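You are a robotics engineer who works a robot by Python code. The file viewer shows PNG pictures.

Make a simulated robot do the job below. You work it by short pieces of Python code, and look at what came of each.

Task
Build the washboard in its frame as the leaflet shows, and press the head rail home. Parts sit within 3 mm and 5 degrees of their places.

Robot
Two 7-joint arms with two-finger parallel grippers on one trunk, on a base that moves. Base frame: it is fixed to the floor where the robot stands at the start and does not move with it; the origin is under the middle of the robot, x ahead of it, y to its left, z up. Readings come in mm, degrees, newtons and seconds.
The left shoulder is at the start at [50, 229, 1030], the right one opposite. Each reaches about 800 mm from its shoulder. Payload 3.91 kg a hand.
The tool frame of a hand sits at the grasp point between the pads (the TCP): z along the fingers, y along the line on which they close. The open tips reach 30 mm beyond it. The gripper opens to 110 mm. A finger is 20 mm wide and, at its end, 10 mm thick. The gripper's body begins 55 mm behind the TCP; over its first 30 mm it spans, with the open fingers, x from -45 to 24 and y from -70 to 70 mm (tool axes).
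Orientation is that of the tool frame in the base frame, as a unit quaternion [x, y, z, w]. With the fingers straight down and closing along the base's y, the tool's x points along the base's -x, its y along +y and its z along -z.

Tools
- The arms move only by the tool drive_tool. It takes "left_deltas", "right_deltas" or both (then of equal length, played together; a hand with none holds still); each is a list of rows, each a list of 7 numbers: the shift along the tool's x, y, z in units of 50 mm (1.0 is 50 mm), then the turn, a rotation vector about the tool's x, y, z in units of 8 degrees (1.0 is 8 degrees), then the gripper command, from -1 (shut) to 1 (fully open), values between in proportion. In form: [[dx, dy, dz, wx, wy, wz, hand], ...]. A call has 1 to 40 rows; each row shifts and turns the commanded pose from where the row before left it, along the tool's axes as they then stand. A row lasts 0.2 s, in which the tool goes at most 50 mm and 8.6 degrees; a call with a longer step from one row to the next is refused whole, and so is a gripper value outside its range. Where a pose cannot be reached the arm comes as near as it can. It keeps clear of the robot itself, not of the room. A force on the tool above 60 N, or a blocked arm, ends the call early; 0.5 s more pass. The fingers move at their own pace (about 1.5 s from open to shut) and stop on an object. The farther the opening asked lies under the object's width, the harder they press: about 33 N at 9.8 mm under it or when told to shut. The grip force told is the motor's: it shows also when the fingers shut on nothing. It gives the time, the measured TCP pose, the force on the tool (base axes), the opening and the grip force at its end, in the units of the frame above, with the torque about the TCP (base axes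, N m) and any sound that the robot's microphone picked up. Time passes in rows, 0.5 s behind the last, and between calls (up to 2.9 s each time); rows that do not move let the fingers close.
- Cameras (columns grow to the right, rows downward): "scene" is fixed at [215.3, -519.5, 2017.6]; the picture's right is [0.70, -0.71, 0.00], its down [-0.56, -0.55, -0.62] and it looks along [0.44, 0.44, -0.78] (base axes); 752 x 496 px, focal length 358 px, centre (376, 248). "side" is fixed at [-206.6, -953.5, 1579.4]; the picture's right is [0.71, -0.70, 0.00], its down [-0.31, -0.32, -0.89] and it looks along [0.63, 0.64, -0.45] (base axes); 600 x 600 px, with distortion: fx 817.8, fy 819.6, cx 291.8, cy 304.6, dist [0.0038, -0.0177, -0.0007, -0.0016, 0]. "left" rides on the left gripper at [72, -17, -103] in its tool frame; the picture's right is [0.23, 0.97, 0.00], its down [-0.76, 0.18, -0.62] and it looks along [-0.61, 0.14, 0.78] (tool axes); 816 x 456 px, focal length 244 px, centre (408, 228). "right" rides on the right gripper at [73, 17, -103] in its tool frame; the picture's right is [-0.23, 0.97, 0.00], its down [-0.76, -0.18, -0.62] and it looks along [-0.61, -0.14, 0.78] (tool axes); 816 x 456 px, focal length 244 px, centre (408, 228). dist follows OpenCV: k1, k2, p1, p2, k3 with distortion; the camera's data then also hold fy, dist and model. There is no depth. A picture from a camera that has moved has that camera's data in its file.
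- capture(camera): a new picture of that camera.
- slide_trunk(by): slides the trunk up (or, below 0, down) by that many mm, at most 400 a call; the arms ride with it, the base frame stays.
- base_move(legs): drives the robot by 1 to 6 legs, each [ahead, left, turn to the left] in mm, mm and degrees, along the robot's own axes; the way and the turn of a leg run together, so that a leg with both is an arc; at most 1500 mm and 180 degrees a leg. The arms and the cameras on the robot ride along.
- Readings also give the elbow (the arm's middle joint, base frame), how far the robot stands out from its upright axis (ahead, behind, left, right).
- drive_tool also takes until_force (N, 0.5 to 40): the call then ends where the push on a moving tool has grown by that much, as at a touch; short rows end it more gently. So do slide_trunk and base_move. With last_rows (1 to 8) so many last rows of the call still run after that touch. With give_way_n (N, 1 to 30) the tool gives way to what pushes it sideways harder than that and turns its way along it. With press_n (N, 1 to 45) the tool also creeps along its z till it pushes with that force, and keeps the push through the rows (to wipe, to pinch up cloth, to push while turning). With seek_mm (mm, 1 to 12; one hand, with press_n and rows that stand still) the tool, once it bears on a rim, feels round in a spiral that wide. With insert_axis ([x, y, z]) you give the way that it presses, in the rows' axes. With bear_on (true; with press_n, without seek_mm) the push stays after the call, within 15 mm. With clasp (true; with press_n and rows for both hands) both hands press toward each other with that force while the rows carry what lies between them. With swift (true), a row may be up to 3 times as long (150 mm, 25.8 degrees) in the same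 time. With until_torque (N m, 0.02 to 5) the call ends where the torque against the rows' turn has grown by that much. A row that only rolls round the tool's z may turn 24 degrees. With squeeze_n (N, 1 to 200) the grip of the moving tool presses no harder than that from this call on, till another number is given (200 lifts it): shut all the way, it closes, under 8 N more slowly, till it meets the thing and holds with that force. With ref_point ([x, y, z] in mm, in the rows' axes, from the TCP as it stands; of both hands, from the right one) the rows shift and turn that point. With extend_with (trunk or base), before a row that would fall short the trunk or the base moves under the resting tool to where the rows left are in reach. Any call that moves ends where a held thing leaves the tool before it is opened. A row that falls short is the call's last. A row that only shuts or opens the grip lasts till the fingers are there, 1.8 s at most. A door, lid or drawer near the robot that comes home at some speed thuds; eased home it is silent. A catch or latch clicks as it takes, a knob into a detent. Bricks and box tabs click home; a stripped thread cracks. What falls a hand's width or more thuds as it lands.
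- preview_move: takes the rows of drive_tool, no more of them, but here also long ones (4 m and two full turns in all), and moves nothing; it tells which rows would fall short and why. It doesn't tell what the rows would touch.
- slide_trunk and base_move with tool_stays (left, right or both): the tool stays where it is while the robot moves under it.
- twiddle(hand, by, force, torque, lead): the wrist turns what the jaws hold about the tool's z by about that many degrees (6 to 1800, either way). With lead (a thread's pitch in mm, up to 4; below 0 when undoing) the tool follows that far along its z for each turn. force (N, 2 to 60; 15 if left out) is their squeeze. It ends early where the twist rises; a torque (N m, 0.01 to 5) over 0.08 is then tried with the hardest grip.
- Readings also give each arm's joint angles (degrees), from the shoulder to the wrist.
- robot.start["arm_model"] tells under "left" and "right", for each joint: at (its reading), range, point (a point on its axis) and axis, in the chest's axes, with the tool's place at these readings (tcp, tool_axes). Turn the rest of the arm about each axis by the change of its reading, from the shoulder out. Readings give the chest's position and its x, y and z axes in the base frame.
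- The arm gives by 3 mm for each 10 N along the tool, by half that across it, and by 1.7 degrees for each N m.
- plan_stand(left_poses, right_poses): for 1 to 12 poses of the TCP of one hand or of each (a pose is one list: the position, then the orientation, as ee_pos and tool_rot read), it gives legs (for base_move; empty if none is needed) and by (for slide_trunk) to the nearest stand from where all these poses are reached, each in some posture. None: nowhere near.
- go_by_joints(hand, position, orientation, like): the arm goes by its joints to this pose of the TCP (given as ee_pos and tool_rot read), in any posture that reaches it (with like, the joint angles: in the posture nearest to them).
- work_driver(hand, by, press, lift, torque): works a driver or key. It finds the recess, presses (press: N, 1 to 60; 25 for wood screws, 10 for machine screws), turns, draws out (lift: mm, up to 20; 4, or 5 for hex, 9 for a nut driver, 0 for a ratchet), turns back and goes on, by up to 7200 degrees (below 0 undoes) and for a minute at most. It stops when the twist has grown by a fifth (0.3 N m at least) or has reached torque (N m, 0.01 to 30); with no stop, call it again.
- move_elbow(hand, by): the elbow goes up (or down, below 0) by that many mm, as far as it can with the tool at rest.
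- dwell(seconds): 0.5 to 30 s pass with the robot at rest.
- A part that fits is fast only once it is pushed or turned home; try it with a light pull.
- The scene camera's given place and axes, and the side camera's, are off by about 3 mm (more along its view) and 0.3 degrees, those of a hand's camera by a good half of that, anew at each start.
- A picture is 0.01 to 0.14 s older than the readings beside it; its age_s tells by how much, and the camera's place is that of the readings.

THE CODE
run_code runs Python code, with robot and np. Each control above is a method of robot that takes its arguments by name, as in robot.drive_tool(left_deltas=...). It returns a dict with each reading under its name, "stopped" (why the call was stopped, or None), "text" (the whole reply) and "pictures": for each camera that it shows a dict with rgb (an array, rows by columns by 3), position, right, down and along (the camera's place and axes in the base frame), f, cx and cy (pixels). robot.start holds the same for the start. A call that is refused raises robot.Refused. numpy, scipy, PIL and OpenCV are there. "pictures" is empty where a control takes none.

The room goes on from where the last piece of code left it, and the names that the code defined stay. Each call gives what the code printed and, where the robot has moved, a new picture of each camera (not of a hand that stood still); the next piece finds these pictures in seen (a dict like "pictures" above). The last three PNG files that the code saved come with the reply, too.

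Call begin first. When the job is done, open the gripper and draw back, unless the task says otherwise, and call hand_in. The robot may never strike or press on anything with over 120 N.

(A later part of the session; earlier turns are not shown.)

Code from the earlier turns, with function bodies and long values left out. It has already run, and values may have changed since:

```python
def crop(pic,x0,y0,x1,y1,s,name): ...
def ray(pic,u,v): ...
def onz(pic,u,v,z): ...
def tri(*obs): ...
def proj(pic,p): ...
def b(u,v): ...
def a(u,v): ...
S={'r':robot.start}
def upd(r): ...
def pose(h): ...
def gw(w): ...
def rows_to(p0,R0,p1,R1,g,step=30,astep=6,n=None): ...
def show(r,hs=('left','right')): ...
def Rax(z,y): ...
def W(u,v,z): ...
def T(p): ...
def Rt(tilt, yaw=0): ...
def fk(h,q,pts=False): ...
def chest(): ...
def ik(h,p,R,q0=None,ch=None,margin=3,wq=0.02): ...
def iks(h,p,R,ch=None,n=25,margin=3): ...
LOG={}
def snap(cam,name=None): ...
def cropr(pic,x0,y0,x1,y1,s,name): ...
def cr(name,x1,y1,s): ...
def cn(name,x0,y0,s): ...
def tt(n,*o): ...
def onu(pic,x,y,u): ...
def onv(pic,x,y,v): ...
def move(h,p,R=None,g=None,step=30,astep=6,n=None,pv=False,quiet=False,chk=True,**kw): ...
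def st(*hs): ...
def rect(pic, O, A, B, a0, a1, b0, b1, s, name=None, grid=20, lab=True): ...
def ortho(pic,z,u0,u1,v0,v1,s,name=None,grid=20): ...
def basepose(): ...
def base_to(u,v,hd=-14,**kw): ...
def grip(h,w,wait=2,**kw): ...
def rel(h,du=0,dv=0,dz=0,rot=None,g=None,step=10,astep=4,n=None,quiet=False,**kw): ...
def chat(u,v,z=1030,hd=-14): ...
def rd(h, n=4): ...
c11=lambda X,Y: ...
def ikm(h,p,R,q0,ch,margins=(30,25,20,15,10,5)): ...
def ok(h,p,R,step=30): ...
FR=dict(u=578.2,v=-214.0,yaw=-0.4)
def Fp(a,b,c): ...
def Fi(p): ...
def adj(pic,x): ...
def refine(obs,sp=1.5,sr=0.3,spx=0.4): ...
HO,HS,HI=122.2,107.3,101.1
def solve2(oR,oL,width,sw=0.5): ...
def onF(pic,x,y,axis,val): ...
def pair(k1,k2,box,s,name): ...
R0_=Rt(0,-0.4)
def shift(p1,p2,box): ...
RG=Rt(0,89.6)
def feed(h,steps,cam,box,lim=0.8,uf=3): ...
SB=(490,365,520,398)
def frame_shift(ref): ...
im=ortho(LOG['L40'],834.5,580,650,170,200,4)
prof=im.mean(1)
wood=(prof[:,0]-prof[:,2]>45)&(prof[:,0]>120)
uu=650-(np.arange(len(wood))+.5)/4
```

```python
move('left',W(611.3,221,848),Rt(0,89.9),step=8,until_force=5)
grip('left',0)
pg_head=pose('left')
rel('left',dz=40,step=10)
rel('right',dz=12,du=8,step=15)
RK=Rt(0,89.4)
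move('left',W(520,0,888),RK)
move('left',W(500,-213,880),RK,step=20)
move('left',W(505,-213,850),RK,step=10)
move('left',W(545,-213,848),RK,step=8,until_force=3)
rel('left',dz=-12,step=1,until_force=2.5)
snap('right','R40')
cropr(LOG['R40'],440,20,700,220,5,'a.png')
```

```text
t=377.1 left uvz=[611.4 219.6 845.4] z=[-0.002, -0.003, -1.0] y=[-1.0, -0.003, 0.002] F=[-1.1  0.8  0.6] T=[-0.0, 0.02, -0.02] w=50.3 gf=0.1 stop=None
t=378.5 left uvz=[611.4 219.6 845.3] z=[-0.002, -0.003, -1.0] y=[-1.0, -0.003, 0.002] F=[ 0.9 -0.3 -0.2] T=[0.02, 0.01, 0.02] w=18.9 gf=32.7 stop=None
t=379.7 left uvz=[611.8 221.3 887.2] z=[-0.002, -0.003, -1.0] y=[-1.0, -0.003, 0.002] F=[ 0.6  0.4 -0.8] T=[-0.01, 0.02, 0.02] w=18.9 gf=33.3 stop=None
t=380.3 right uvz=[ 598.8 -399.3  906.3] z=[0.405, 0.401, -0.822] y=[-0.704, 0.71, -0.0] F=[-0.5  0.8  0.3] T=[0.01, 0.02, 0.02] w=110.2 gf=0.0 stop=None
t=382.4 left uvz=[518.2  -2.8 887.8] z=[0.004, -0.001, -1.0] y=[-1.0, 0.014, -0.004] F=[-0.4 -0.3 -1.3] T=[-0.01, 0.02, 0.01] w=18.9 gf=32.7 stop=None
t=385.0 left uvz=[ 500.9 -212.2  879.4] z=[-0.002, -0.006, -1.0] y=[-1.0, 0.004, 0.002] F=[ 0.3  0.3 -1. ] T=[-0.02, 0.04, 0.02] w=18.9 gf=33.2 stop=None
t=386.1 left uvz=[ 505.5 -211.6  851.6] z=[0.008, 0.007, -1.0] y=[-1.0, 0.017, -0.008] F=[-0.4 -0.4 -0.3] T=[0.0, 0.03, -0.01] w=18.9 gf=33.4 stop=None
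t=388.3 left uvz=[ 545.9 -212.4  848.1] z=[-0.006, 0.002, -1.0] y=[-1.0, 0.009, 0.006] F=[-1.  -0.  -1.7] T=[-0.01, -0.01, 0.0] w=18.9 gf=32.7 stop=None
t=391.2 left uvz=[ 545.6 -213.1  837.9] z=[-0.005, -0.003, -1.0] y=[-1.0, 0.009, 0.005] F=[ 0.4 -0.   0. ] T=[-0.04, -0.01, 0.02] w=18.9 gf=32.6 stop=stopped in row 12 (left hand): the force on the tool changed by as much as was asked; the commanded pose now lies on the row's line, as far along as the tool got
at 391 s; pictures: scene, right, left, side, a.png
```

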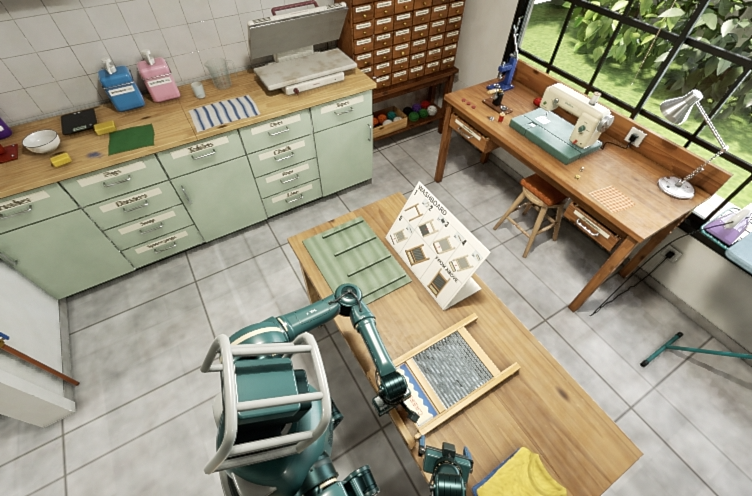

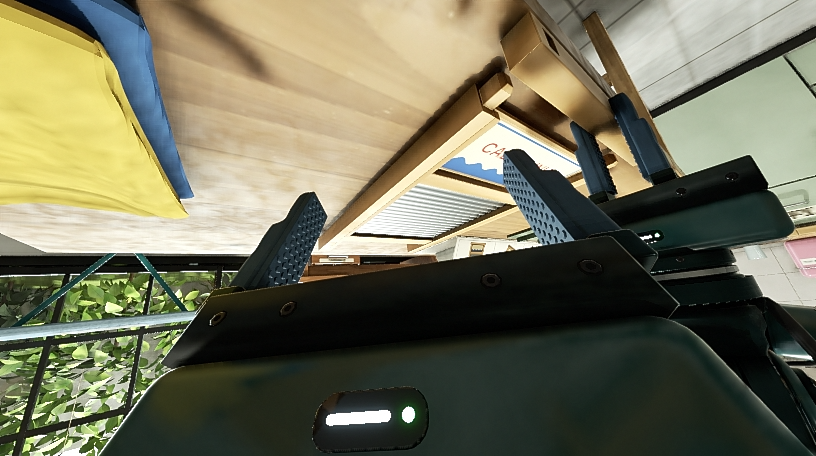

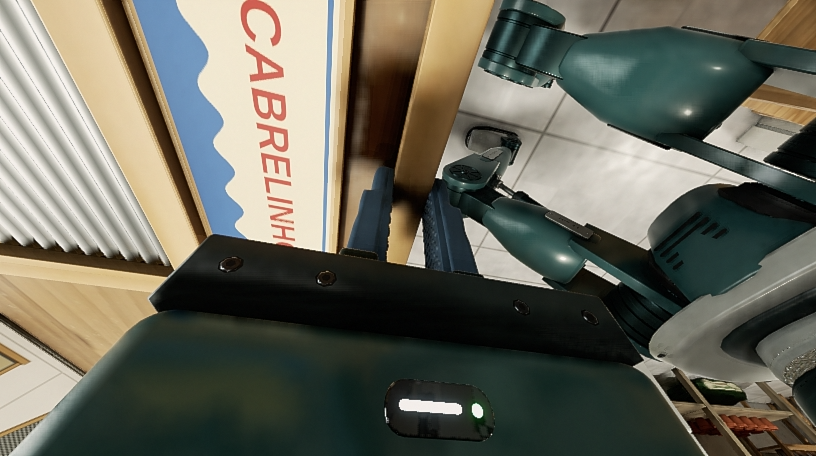

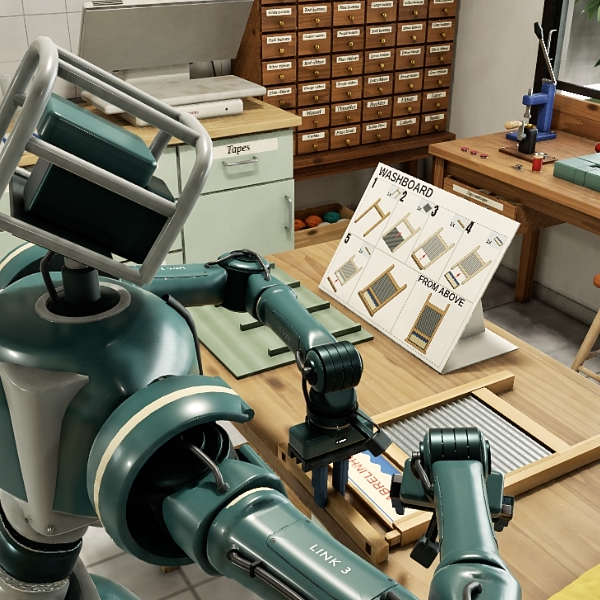

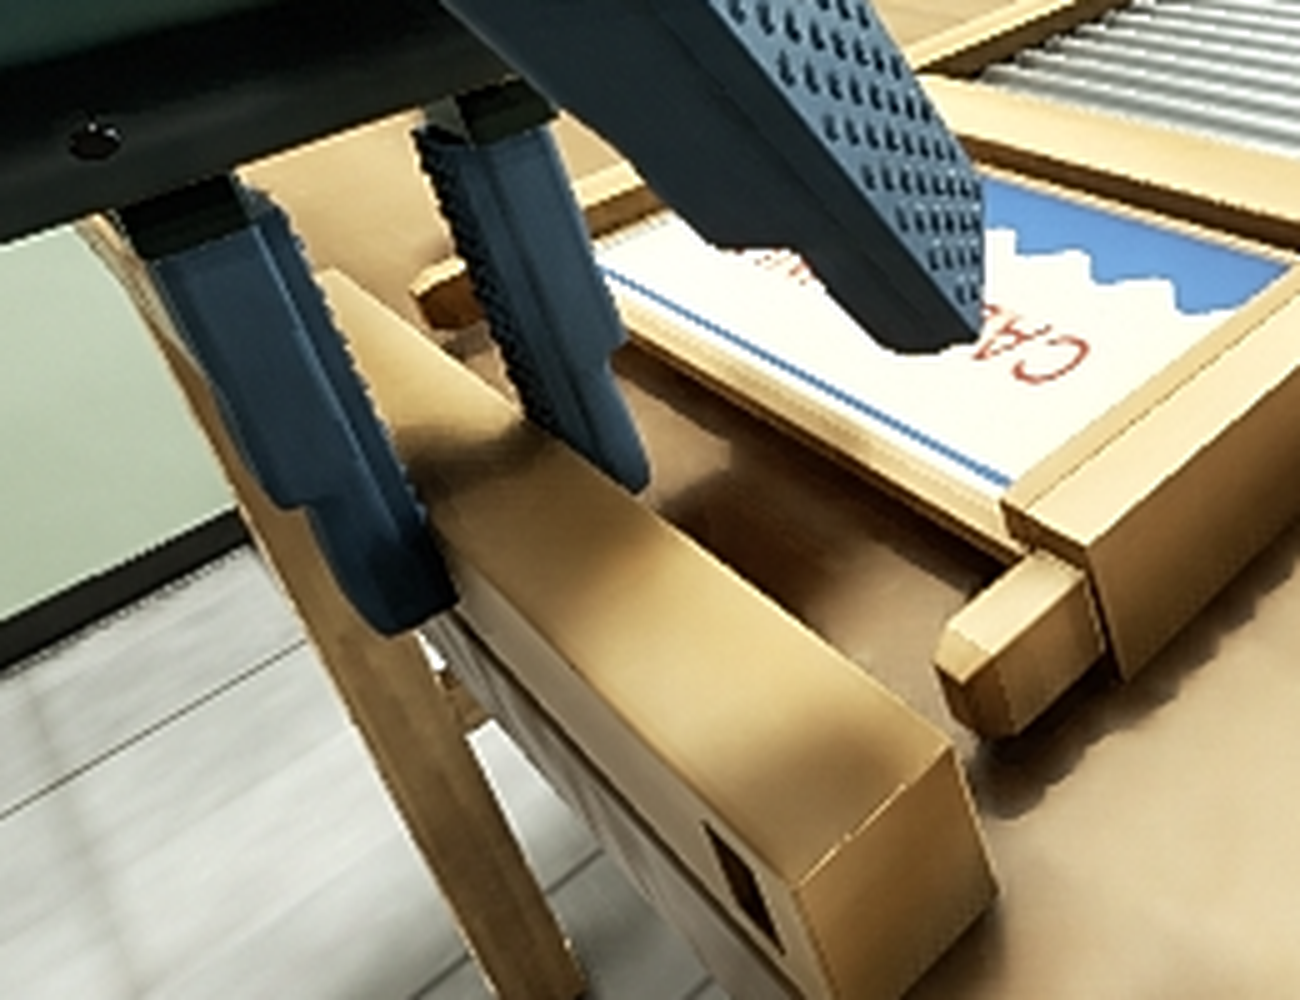

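```python
E=cr('R40',700,220,5)
LOG['R40c']=refine([(E(1000,500),Fp(0,-HI,26)),(E(1022,517),Fp(0,-HS,26)),(E(1088,550),Fp(0,-HO,26)),(E(1122,680),Fp(0,-HO,0)),(E(412,288),Fp(-19.3,118,17.7))],sp=2.5)
E=cr('R40c',700,220,5)
print('farR',onF(*E(950,745),2,26),'nearR',onF(*E(795,880),2,26),'farL',onF(*E(335,268),2,26),'botR',onF(*E(1000,893),2,0))
un=onF(*E(795,880),2,26)[0]
print('mortise',onF(*E(703,820),0,un),onF(*E(750,868),0,un),onF(*E(785,955),0,un),onF(*E(738,903),0,un))
print('tenon',onF(*E(933,663),0,-19.3),onF(*E(962,685),0,-19.3),onF(*E(1035,553),0,0),onF(*E(1085,573),0,0),onF(*E(1105,652),0,0))
print(Fi(pose('left')[0]))
cropr(LOG['R40'],480,10,580,110,10,'a.png')
```

```text
corr [-1.44, -2.95, 2.0, -0.29, 0.08, 0.18] res px [0.2, -0.1, -0.3, 0.6, 0.3, 0.3, -0.4, -1.4, 0.0, -0.1]
farR [ -29.2 -133.    26. ] nearR [ -47.9 -132.3   26. ] farL [-28.9 130.3  26. ] botR [ -28.8 -132.1    0. ]
mortise [ -47.9 -103.7   16.3] [ -47.9 -116.2   16.7] [ -47.9 -115.7    1.6] [ -47.9 -103.6    1.8]
tenon [ -19.3 -109.6   17. ] [ -19.3 -116.5   16.7] [   0.  -107.4   18.7] [   0.  -120.1   20.6] [   0.  -119.6    5.5]
[-35.7  -0.   37.9]
at 391 s; pictures: a.png
```

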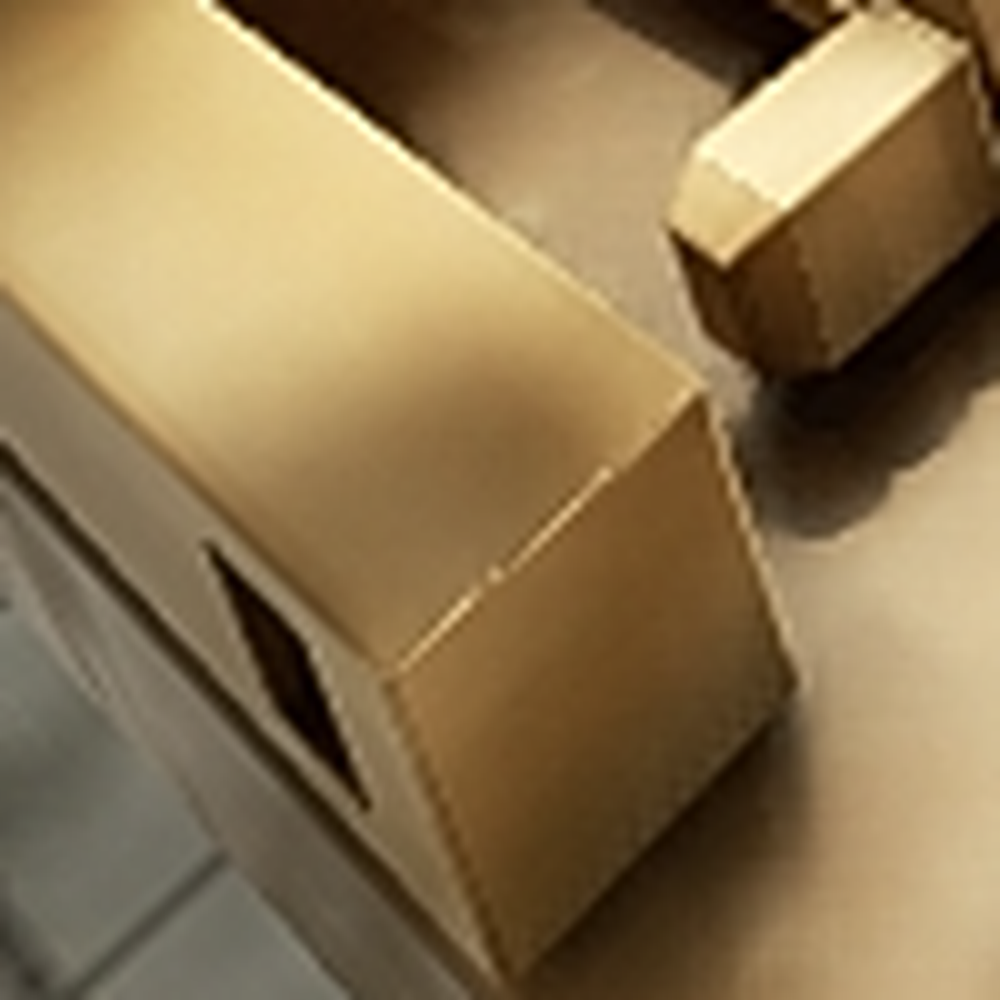

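```python
rel('left',dv=1.2,dz=0.4,n=1)
okk=feed('left',[8,3,2,2,2,2,2],'side',SB,lim=0.5,uf=5)
snap('right','R41')
cropr(LOG['R41'],440,20,700,220,5,'a.png')
```

```text
t=391.7 left uvz=[ 545.3 -212.5  837.8] z=[-0.007, -0.002, -1.0] y=[-1.0, 0.009, 0.007] F=[ 1.1 -1.  -1.4] T=[0.04, 0.03, 0.0] w=18.9 gf=33.0 stop=None
[ 551.  -211.3  837. ] F [-0.3  0.2  0.7] T [-0.1, -0.04, -0.04] (0.0, 0.0, 1.0) None
[ 554.5 -212.1  838.1] F [-0.  -0.2 -0.5] T [-0.01, -0.02, -0.01] (0.0, 0.0, 1.0) None
[ 556.4 -213.5  837.2] F [-1.5 -1.5 -0.4] T [-0.06, 0.06, -0.01] (0.125, 0.0, 1.0) None
[ 560.8 -212.9  837.1] F [-0.4 -0.3  0.5] T [-0.02, -0.0, -0.02] (0.25, -0.125, 1.0) None
[ 561.8 -213.1  837.3] F [-0.8 -1.9 -0.2] T [-0.06, 0.02, -0.02] (0.375, -0.125, 0.99) None
[ 564.4 -212.8  837.8] F [ 0.5  0.1 -0.5] T [-0.02, -0.0, -0.03] (0.5, -0.125, 1.0) None
at 398 s; pictures: scene, left, side, a.png
```

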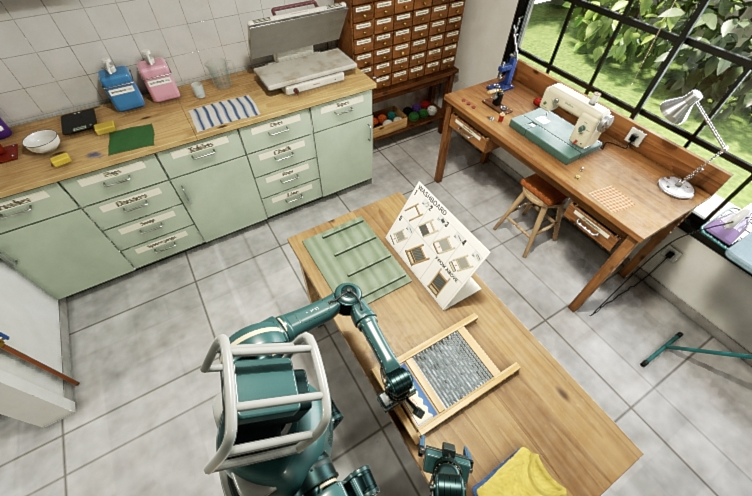

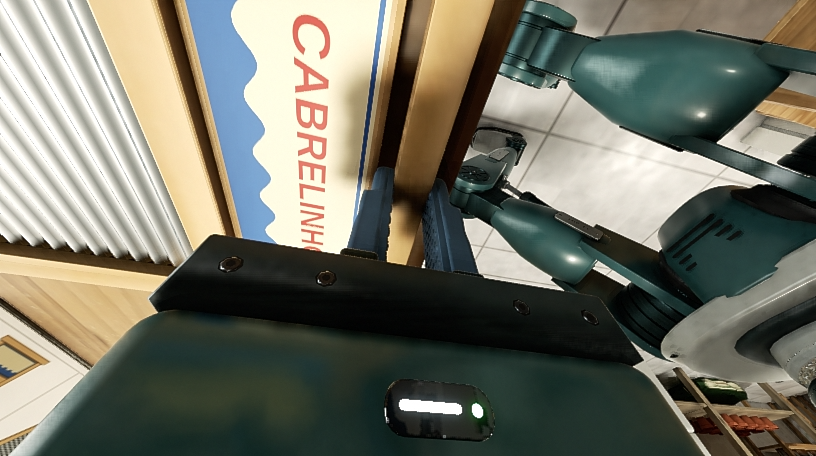

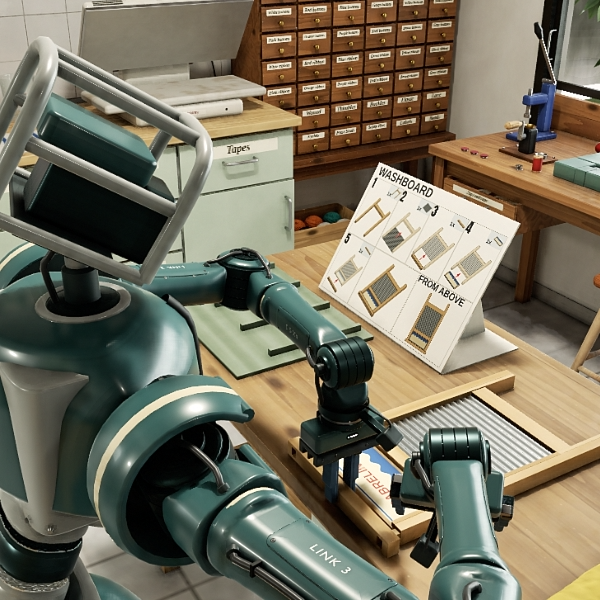

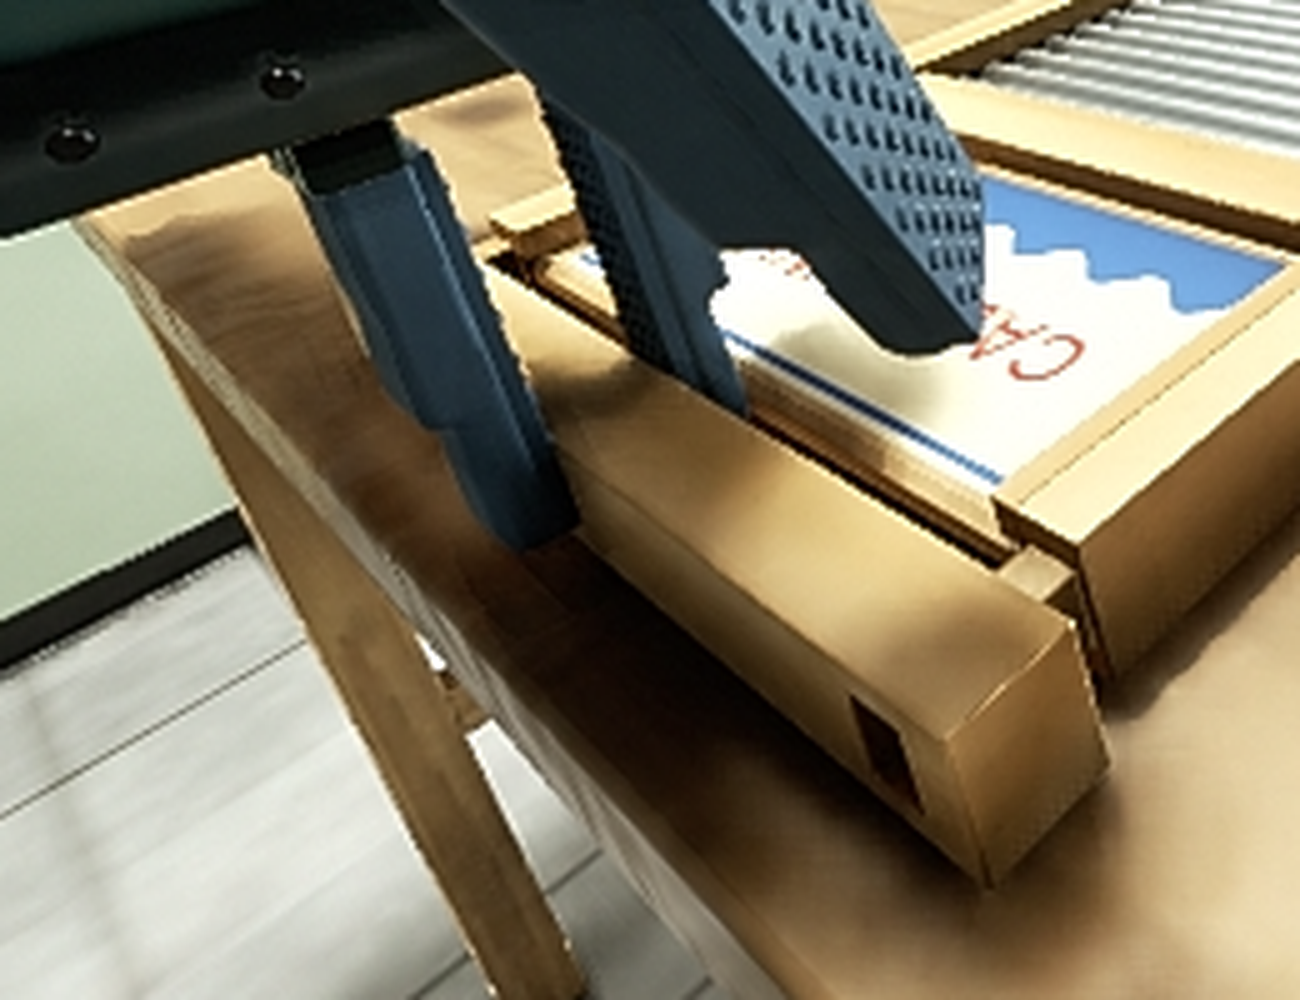

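```python
grip('left',24)
rel('left',dz=60,step=6,until_force=5)
move('left',W(560,20,960),RK,g=1)
move('right',W(600,-300,915),Rt(10,10),quiet=True)
move('right',W(610,-213.5,905),R0_)
snap('right','R42')
ortho(LOG['R42'],824,530,720,-360,-70,5,'a.png',grid=10)
```

```text
t=399.0 left uvz=[ 563.7 -212.1  839. ] z=[-0.01, 0.0, -1.0] y=[-1.0, 0.009, 0.01] F=[-2.8 -0.5 -0.3] T=[0.01, 0.03, -0.01] w=24.2 gf=0.0 stop=None
t=401.9 left uvz=[ 563.2 -212.6  895.4] z=[-0.006, -0.001, -1.0] y=[-1.0, 0.009, 0.006] F=[-0.2  0.6 -0.1] T=[0.04, 0.03, -0.01] w=24.2 gf=0.1 stop=None
t=404.2 left uvz=[560.   20.5 962.4] z=[-0.003, -0.008, -1.0] y=[-1.0, 0.007, 0.003] F=[0.  0.  0.1] T=[0.05, 0.01, -0.02] w=109.9 gf=0.2 stop=None
t=407.3 right uvz=[ 609.8 -215.4  904.7] z=[0.004, -0.002, -1.0] y=[0.006, 1.0, -0.001] F=[ 0.4 -0.2  0. ] T=[-0.02, -0.0, 0.01] w=110.2 gf=0.1 stop=None
at 407 s; pictures: scene, right, left, side, a.png
```

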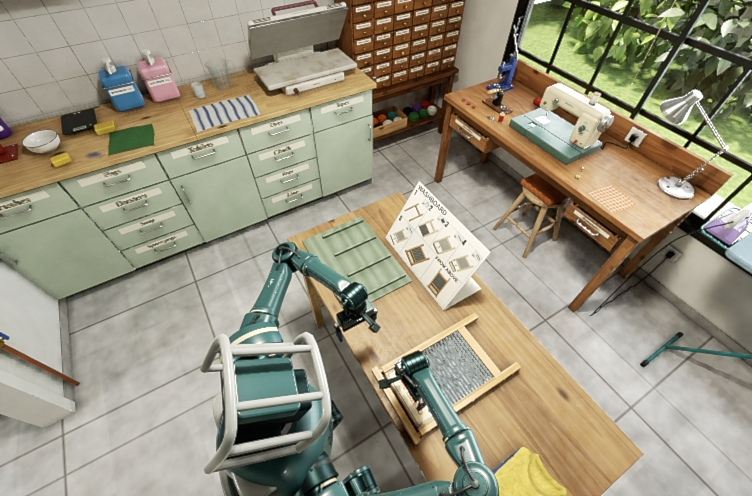

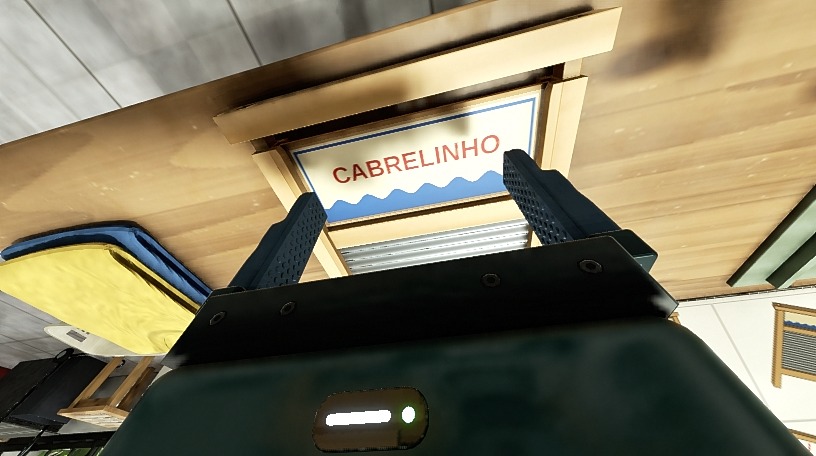

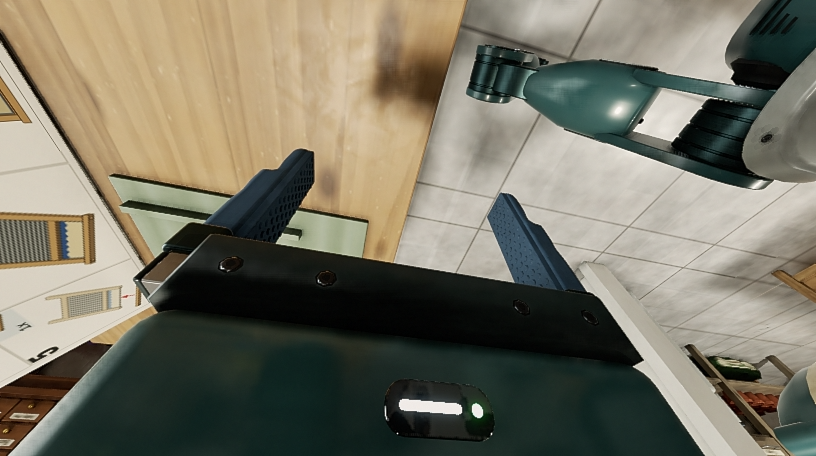

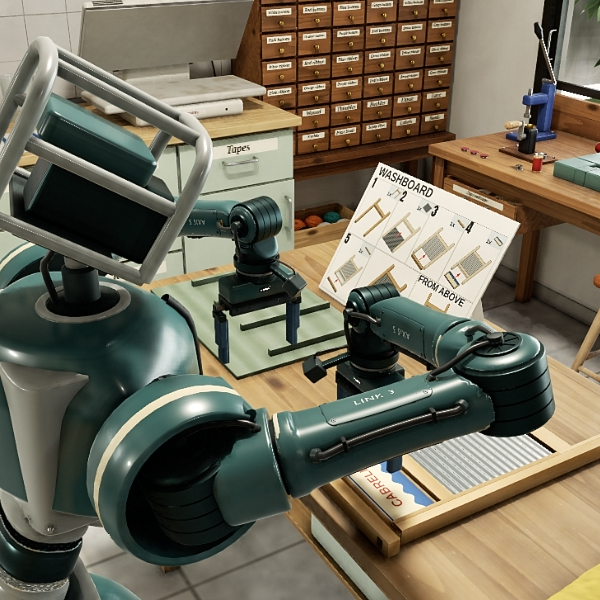

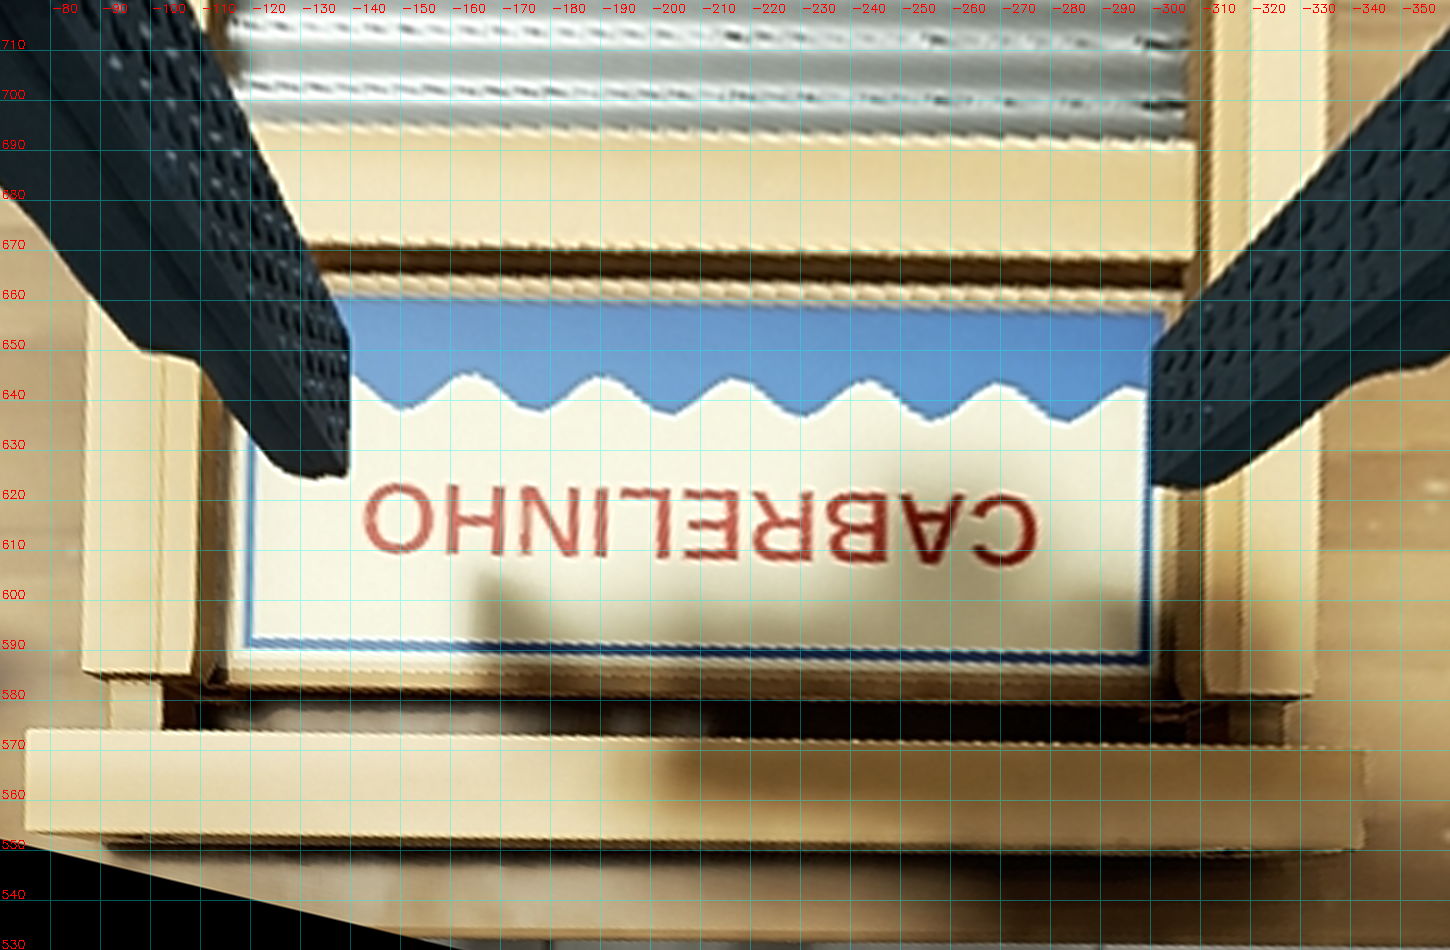

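```python
rel('right',dz=40,step=20,quiet=True)
base_to(245,-105)
RB=Rt(25,-0.7)
move('right',W(850,-214,920),RB)
snap('right','R43')
ortho(LOG['R43'],823,800,1020,-360,-70,4.5,'a.png',grid=10)
print(S['r']['right_joint angles'],T(S['r']['right_elbow']))
move('right',W(945,-214,880),RB,pv=True)
```

```text
base (array([ 243.2, -104. ]), -13.7) None [439.0, 295.0, 529.0, 399.0]
t=411.6 right uvz=[ 850.  -213.8  921.7] z=[0.419, -0.004, -0.908] y=[0.01, 1.0, 0.0] F=[-0.5 -0.4 -0.5] T=[-0.02, -0.01, -0.03] w=110.2 gf=0.1 stop=None
[102.6, 24.6, -107.5, 81.1, -98.5, 66.6, -119.0] [ 580.7 -440.3 1140.1]
every row is in reach
at 412 s; pictures: scene, right, left, side, a.png
```

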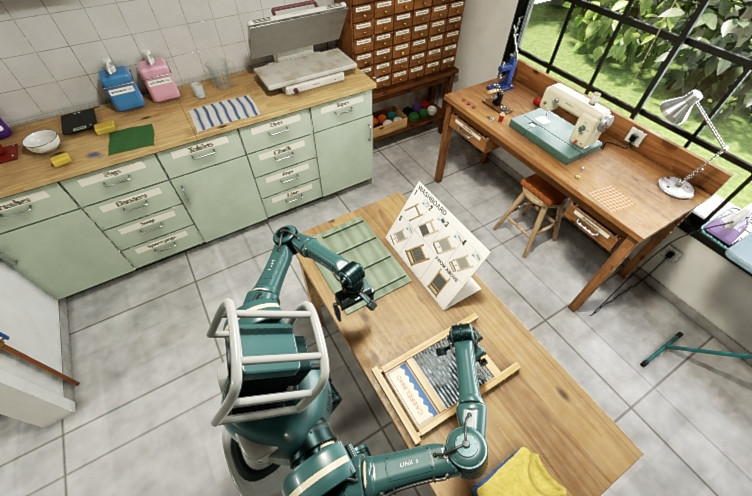

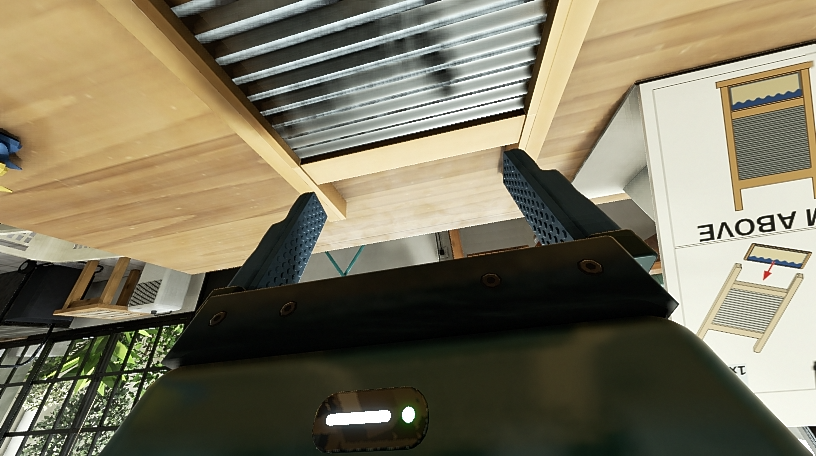

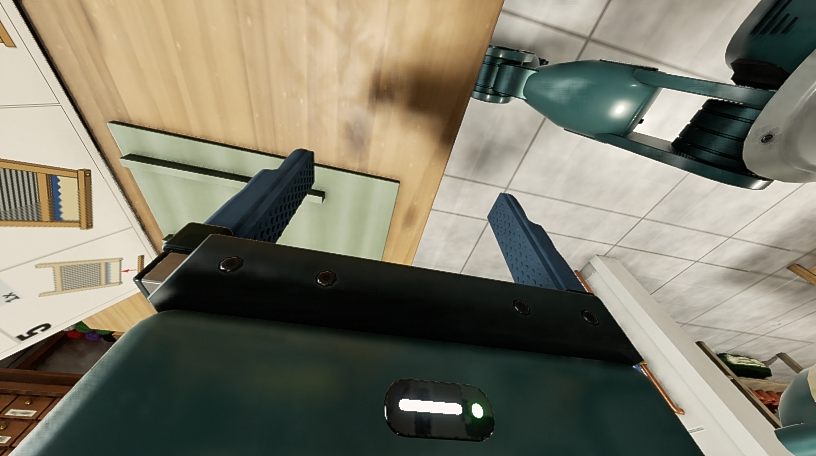

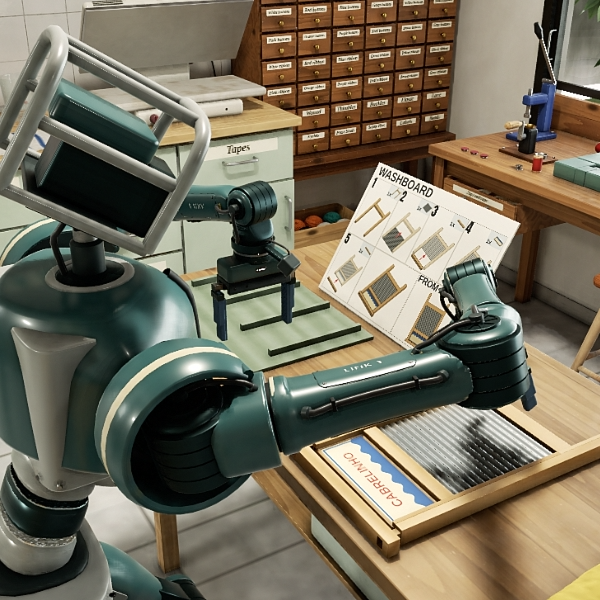

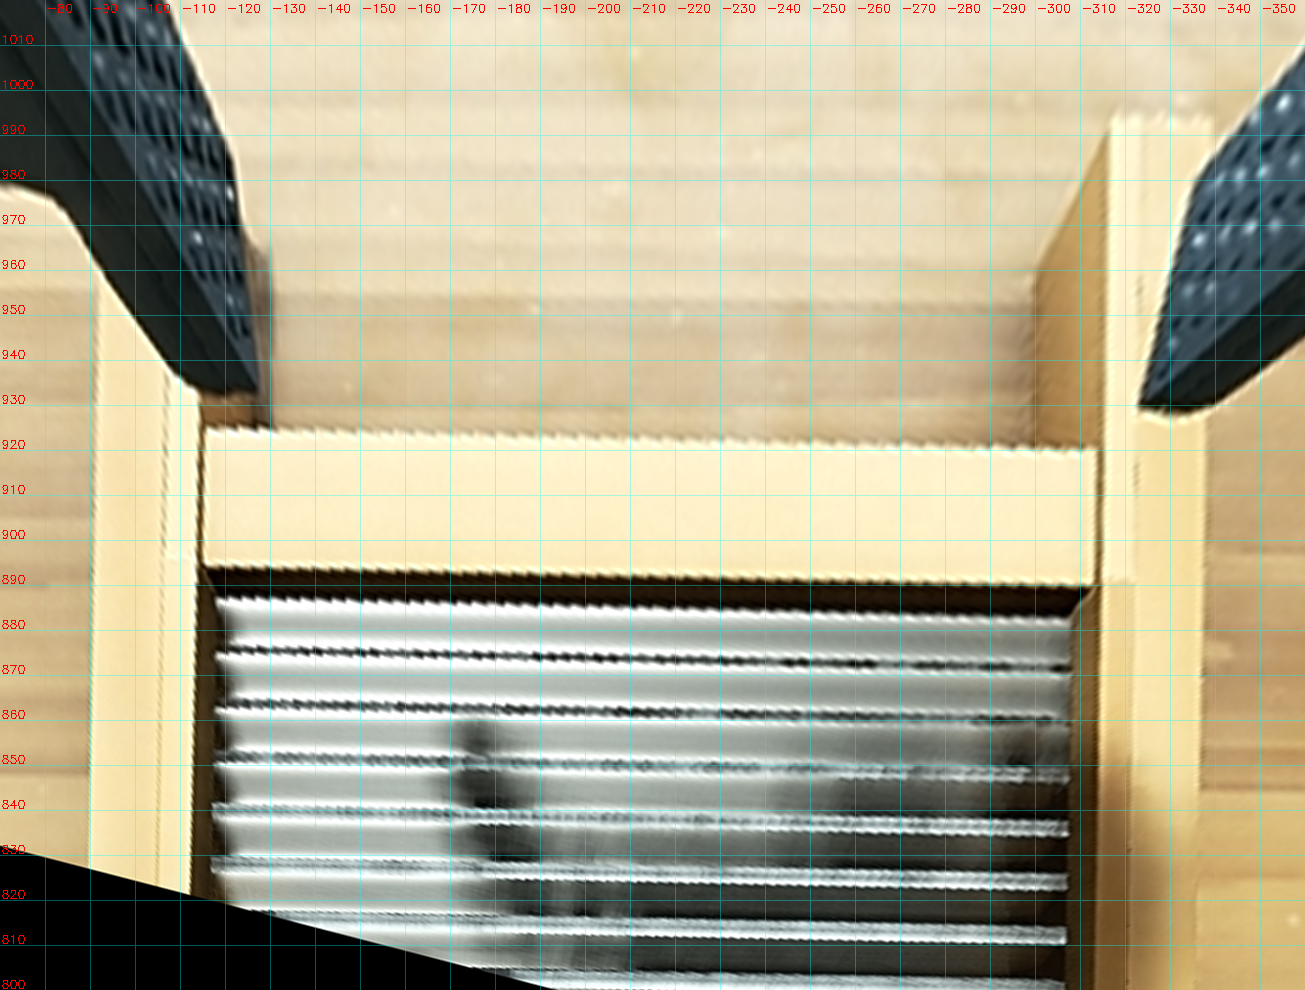

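```python
RB=Rt(25,-0.9)
move('right',W(941,-215,880),RB)
move('right',W(941,-215,835),RB,step=6,until_force=4)
print(S['r']['right_joint angles'],T(S['r']['right_elbow']))
RL=Rt(0,-0.9)
move('left',W(560,-20,960),Rt(0,30))
move('left',W(530,-210.5,900),RL,step=20)
print(S['r']['left_joint angles'],T(S['r']['left_elbow']))
snap('left','L41');snap('right','R44')
ortho(LOG['L41'],826.5,510,700,-360,-70,5,'a.png',grid=10)
```

```text
t=412.8 right uvz=[ 941.1 -213.8  879.4] z=[0.422, -0.011, -0.907] y=[0.019, 1.0, -0.003] F=[-0.4  0.5  0.3] T=[0.01, -0.04, -0.02] w=110.2 gf=0.0 stop=None
t=414.9 right uvz=[ 941.  -215.7  836.6] z=[0.427, -0.005, -0.904] y=[0.02, 1.0, 0.004] F=[0.2 0.1 0.2] T=[-0.05, -0.02, 0.01] w=110.2 gf=0.0 stop=None
[88.2, 9.4, -106.1, 43.6, -95.9, 57.3, -138.6] [ 607.  -362.2 1069.6]
t=417.4 left uvz=[560.4 -20.9 959.7] z=[0.001, 0.003, -1.0] y=[-0.501, 0.865, 0.002] F=[-0.6  0.2  0.1] T=[0.03, 0.01, -0.01] w=109.9 gf=0.0 stop=None
t=420.1 left uvz=[ 528.6 -210.8  899.9] z=[0.002, 0.002, -1.0] y=[0.016, 1.0, 0.002] F=[0.6 0.5 0.9] T=[-0.03, 0.01, 0.01] w=109.9 gf=0.1 stop=None
[86.6, -5.1, -87.7, 102.8, -92.7, 93.5, -73.6] [ 598.2   82.2 1075.5]
at 420 s; pictures: scene, right, left, side, a.png
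```

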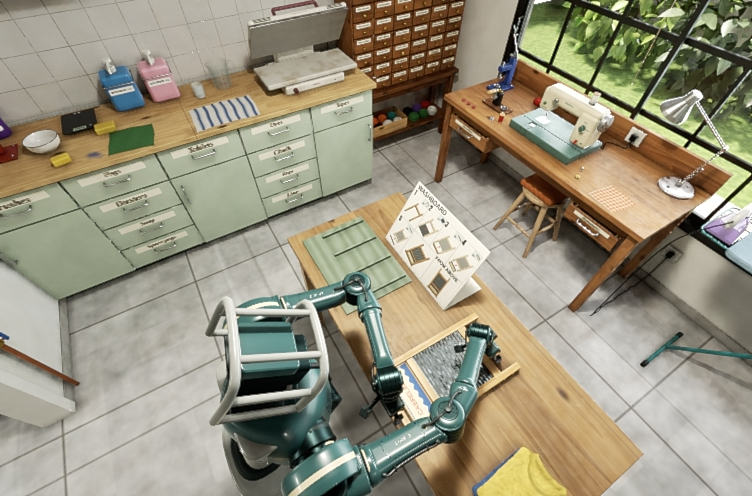

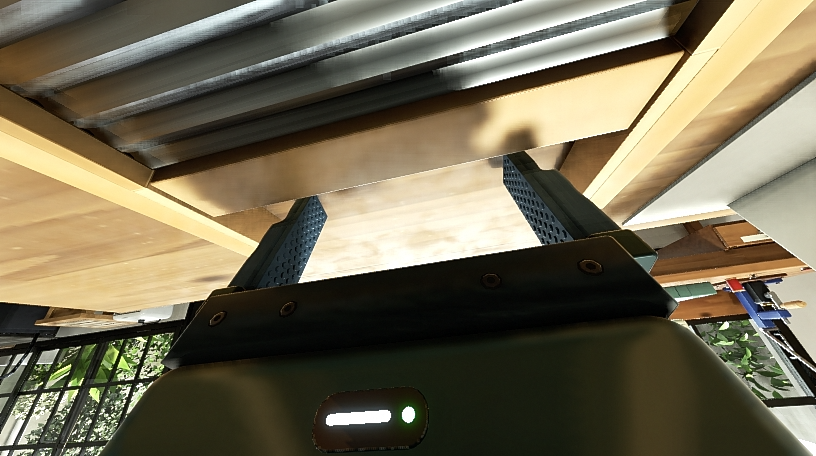

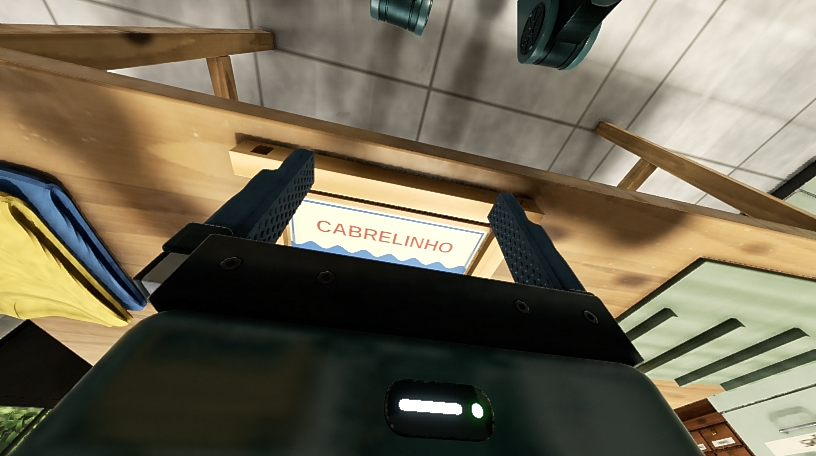

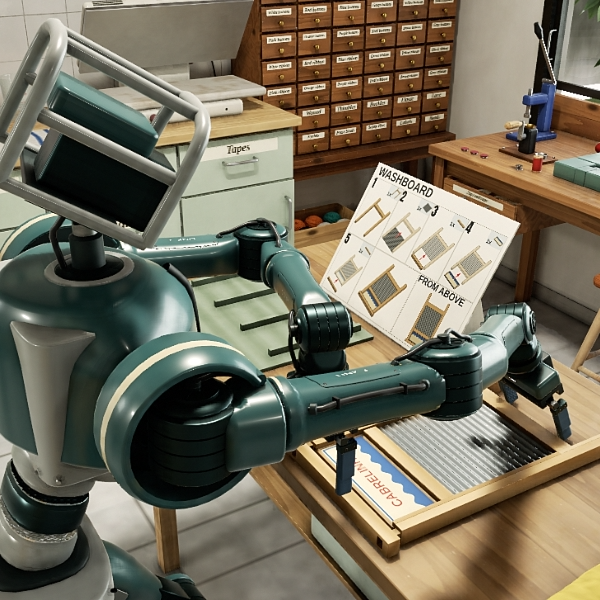

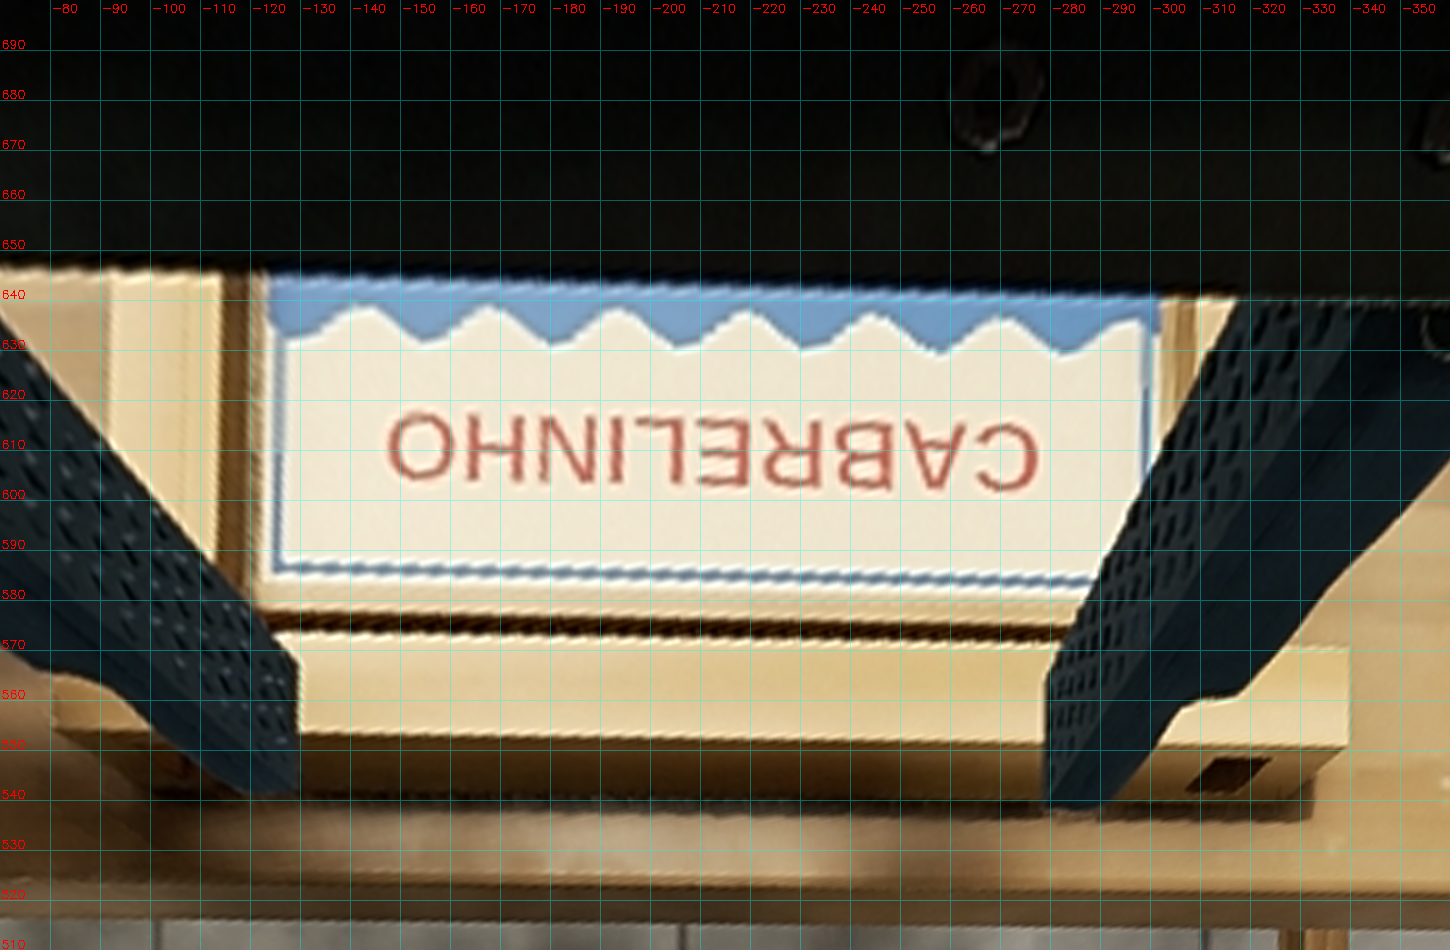

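```python
move('left',W(533,-210.5,835),RL,step=8,until_force=4)
rel('right',du=-14,dz=-1,step=1,until_force=2.5)
rel('left',du=14,dv=-0.2,step=1,until_force=4)
r=upd(robot.dwell(seconds=0.8));st()
snap('left','L42')
ortho(LOG['L42'],826.5,510,640,-360,-70,5,'a.png',grid=10)
```

```text
t=423.1 left uvz=[ 535.4 -210.4  835.1] z=[0.002, 0.002, -1.0] y=[0.014, 1.0, 0.002] F=[ 0.1  0.5 -0.1] T=[-0.03, -0.02, -0.01] w=109.9 gf=0.1 stop=None
t=426.3 right uvz=[ 931.3 -215.5  833.6] z=[0.427, -0.005, -0.904] y=[0.018, 1.0, 0.003] F=[0.1 0.5 0.2] T=[0.0, 0.0, 0.01] w=110.2 gf=0.1 stop=stopped in row 14 (right hand): the force on the tool changed by as much as was asked; the commanded pose now lies on the row's line, as far along as the tool got
t=429.4 left uvz=[ 547.4 -209.8  835.4] z=[-0.0, 0.002, -1.0] y=[0.014, 1.0, 0.002] F=[-0.1  0.9  0.1] T=[0.01, 0.0, 0.01] w=109.9 gf=0.1 stop=None
t=430.3 left uvz=[ 547.4 -209.9  835.3] z=[0.002, 0.002, -1.0] y=[0.014, 1.0, 0.002] F=[-0.   0.2 -0.7] T=[-0.04, 0.0, 0.01] w=109.9 gf=0.1 stop=None
t=430.3 right uvz=[ 931.2 -215.3  833.6] z=[0.427, -0.005, -0.904] y=[0.018, 1.0, 0.003] F=[0.5 0.1 1.1] T=[-0.04, -0.01, 0.0] w=110.2 gf=0.1 stop=None
at 430 s; pictures: scene, right, left, side, a.png
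```

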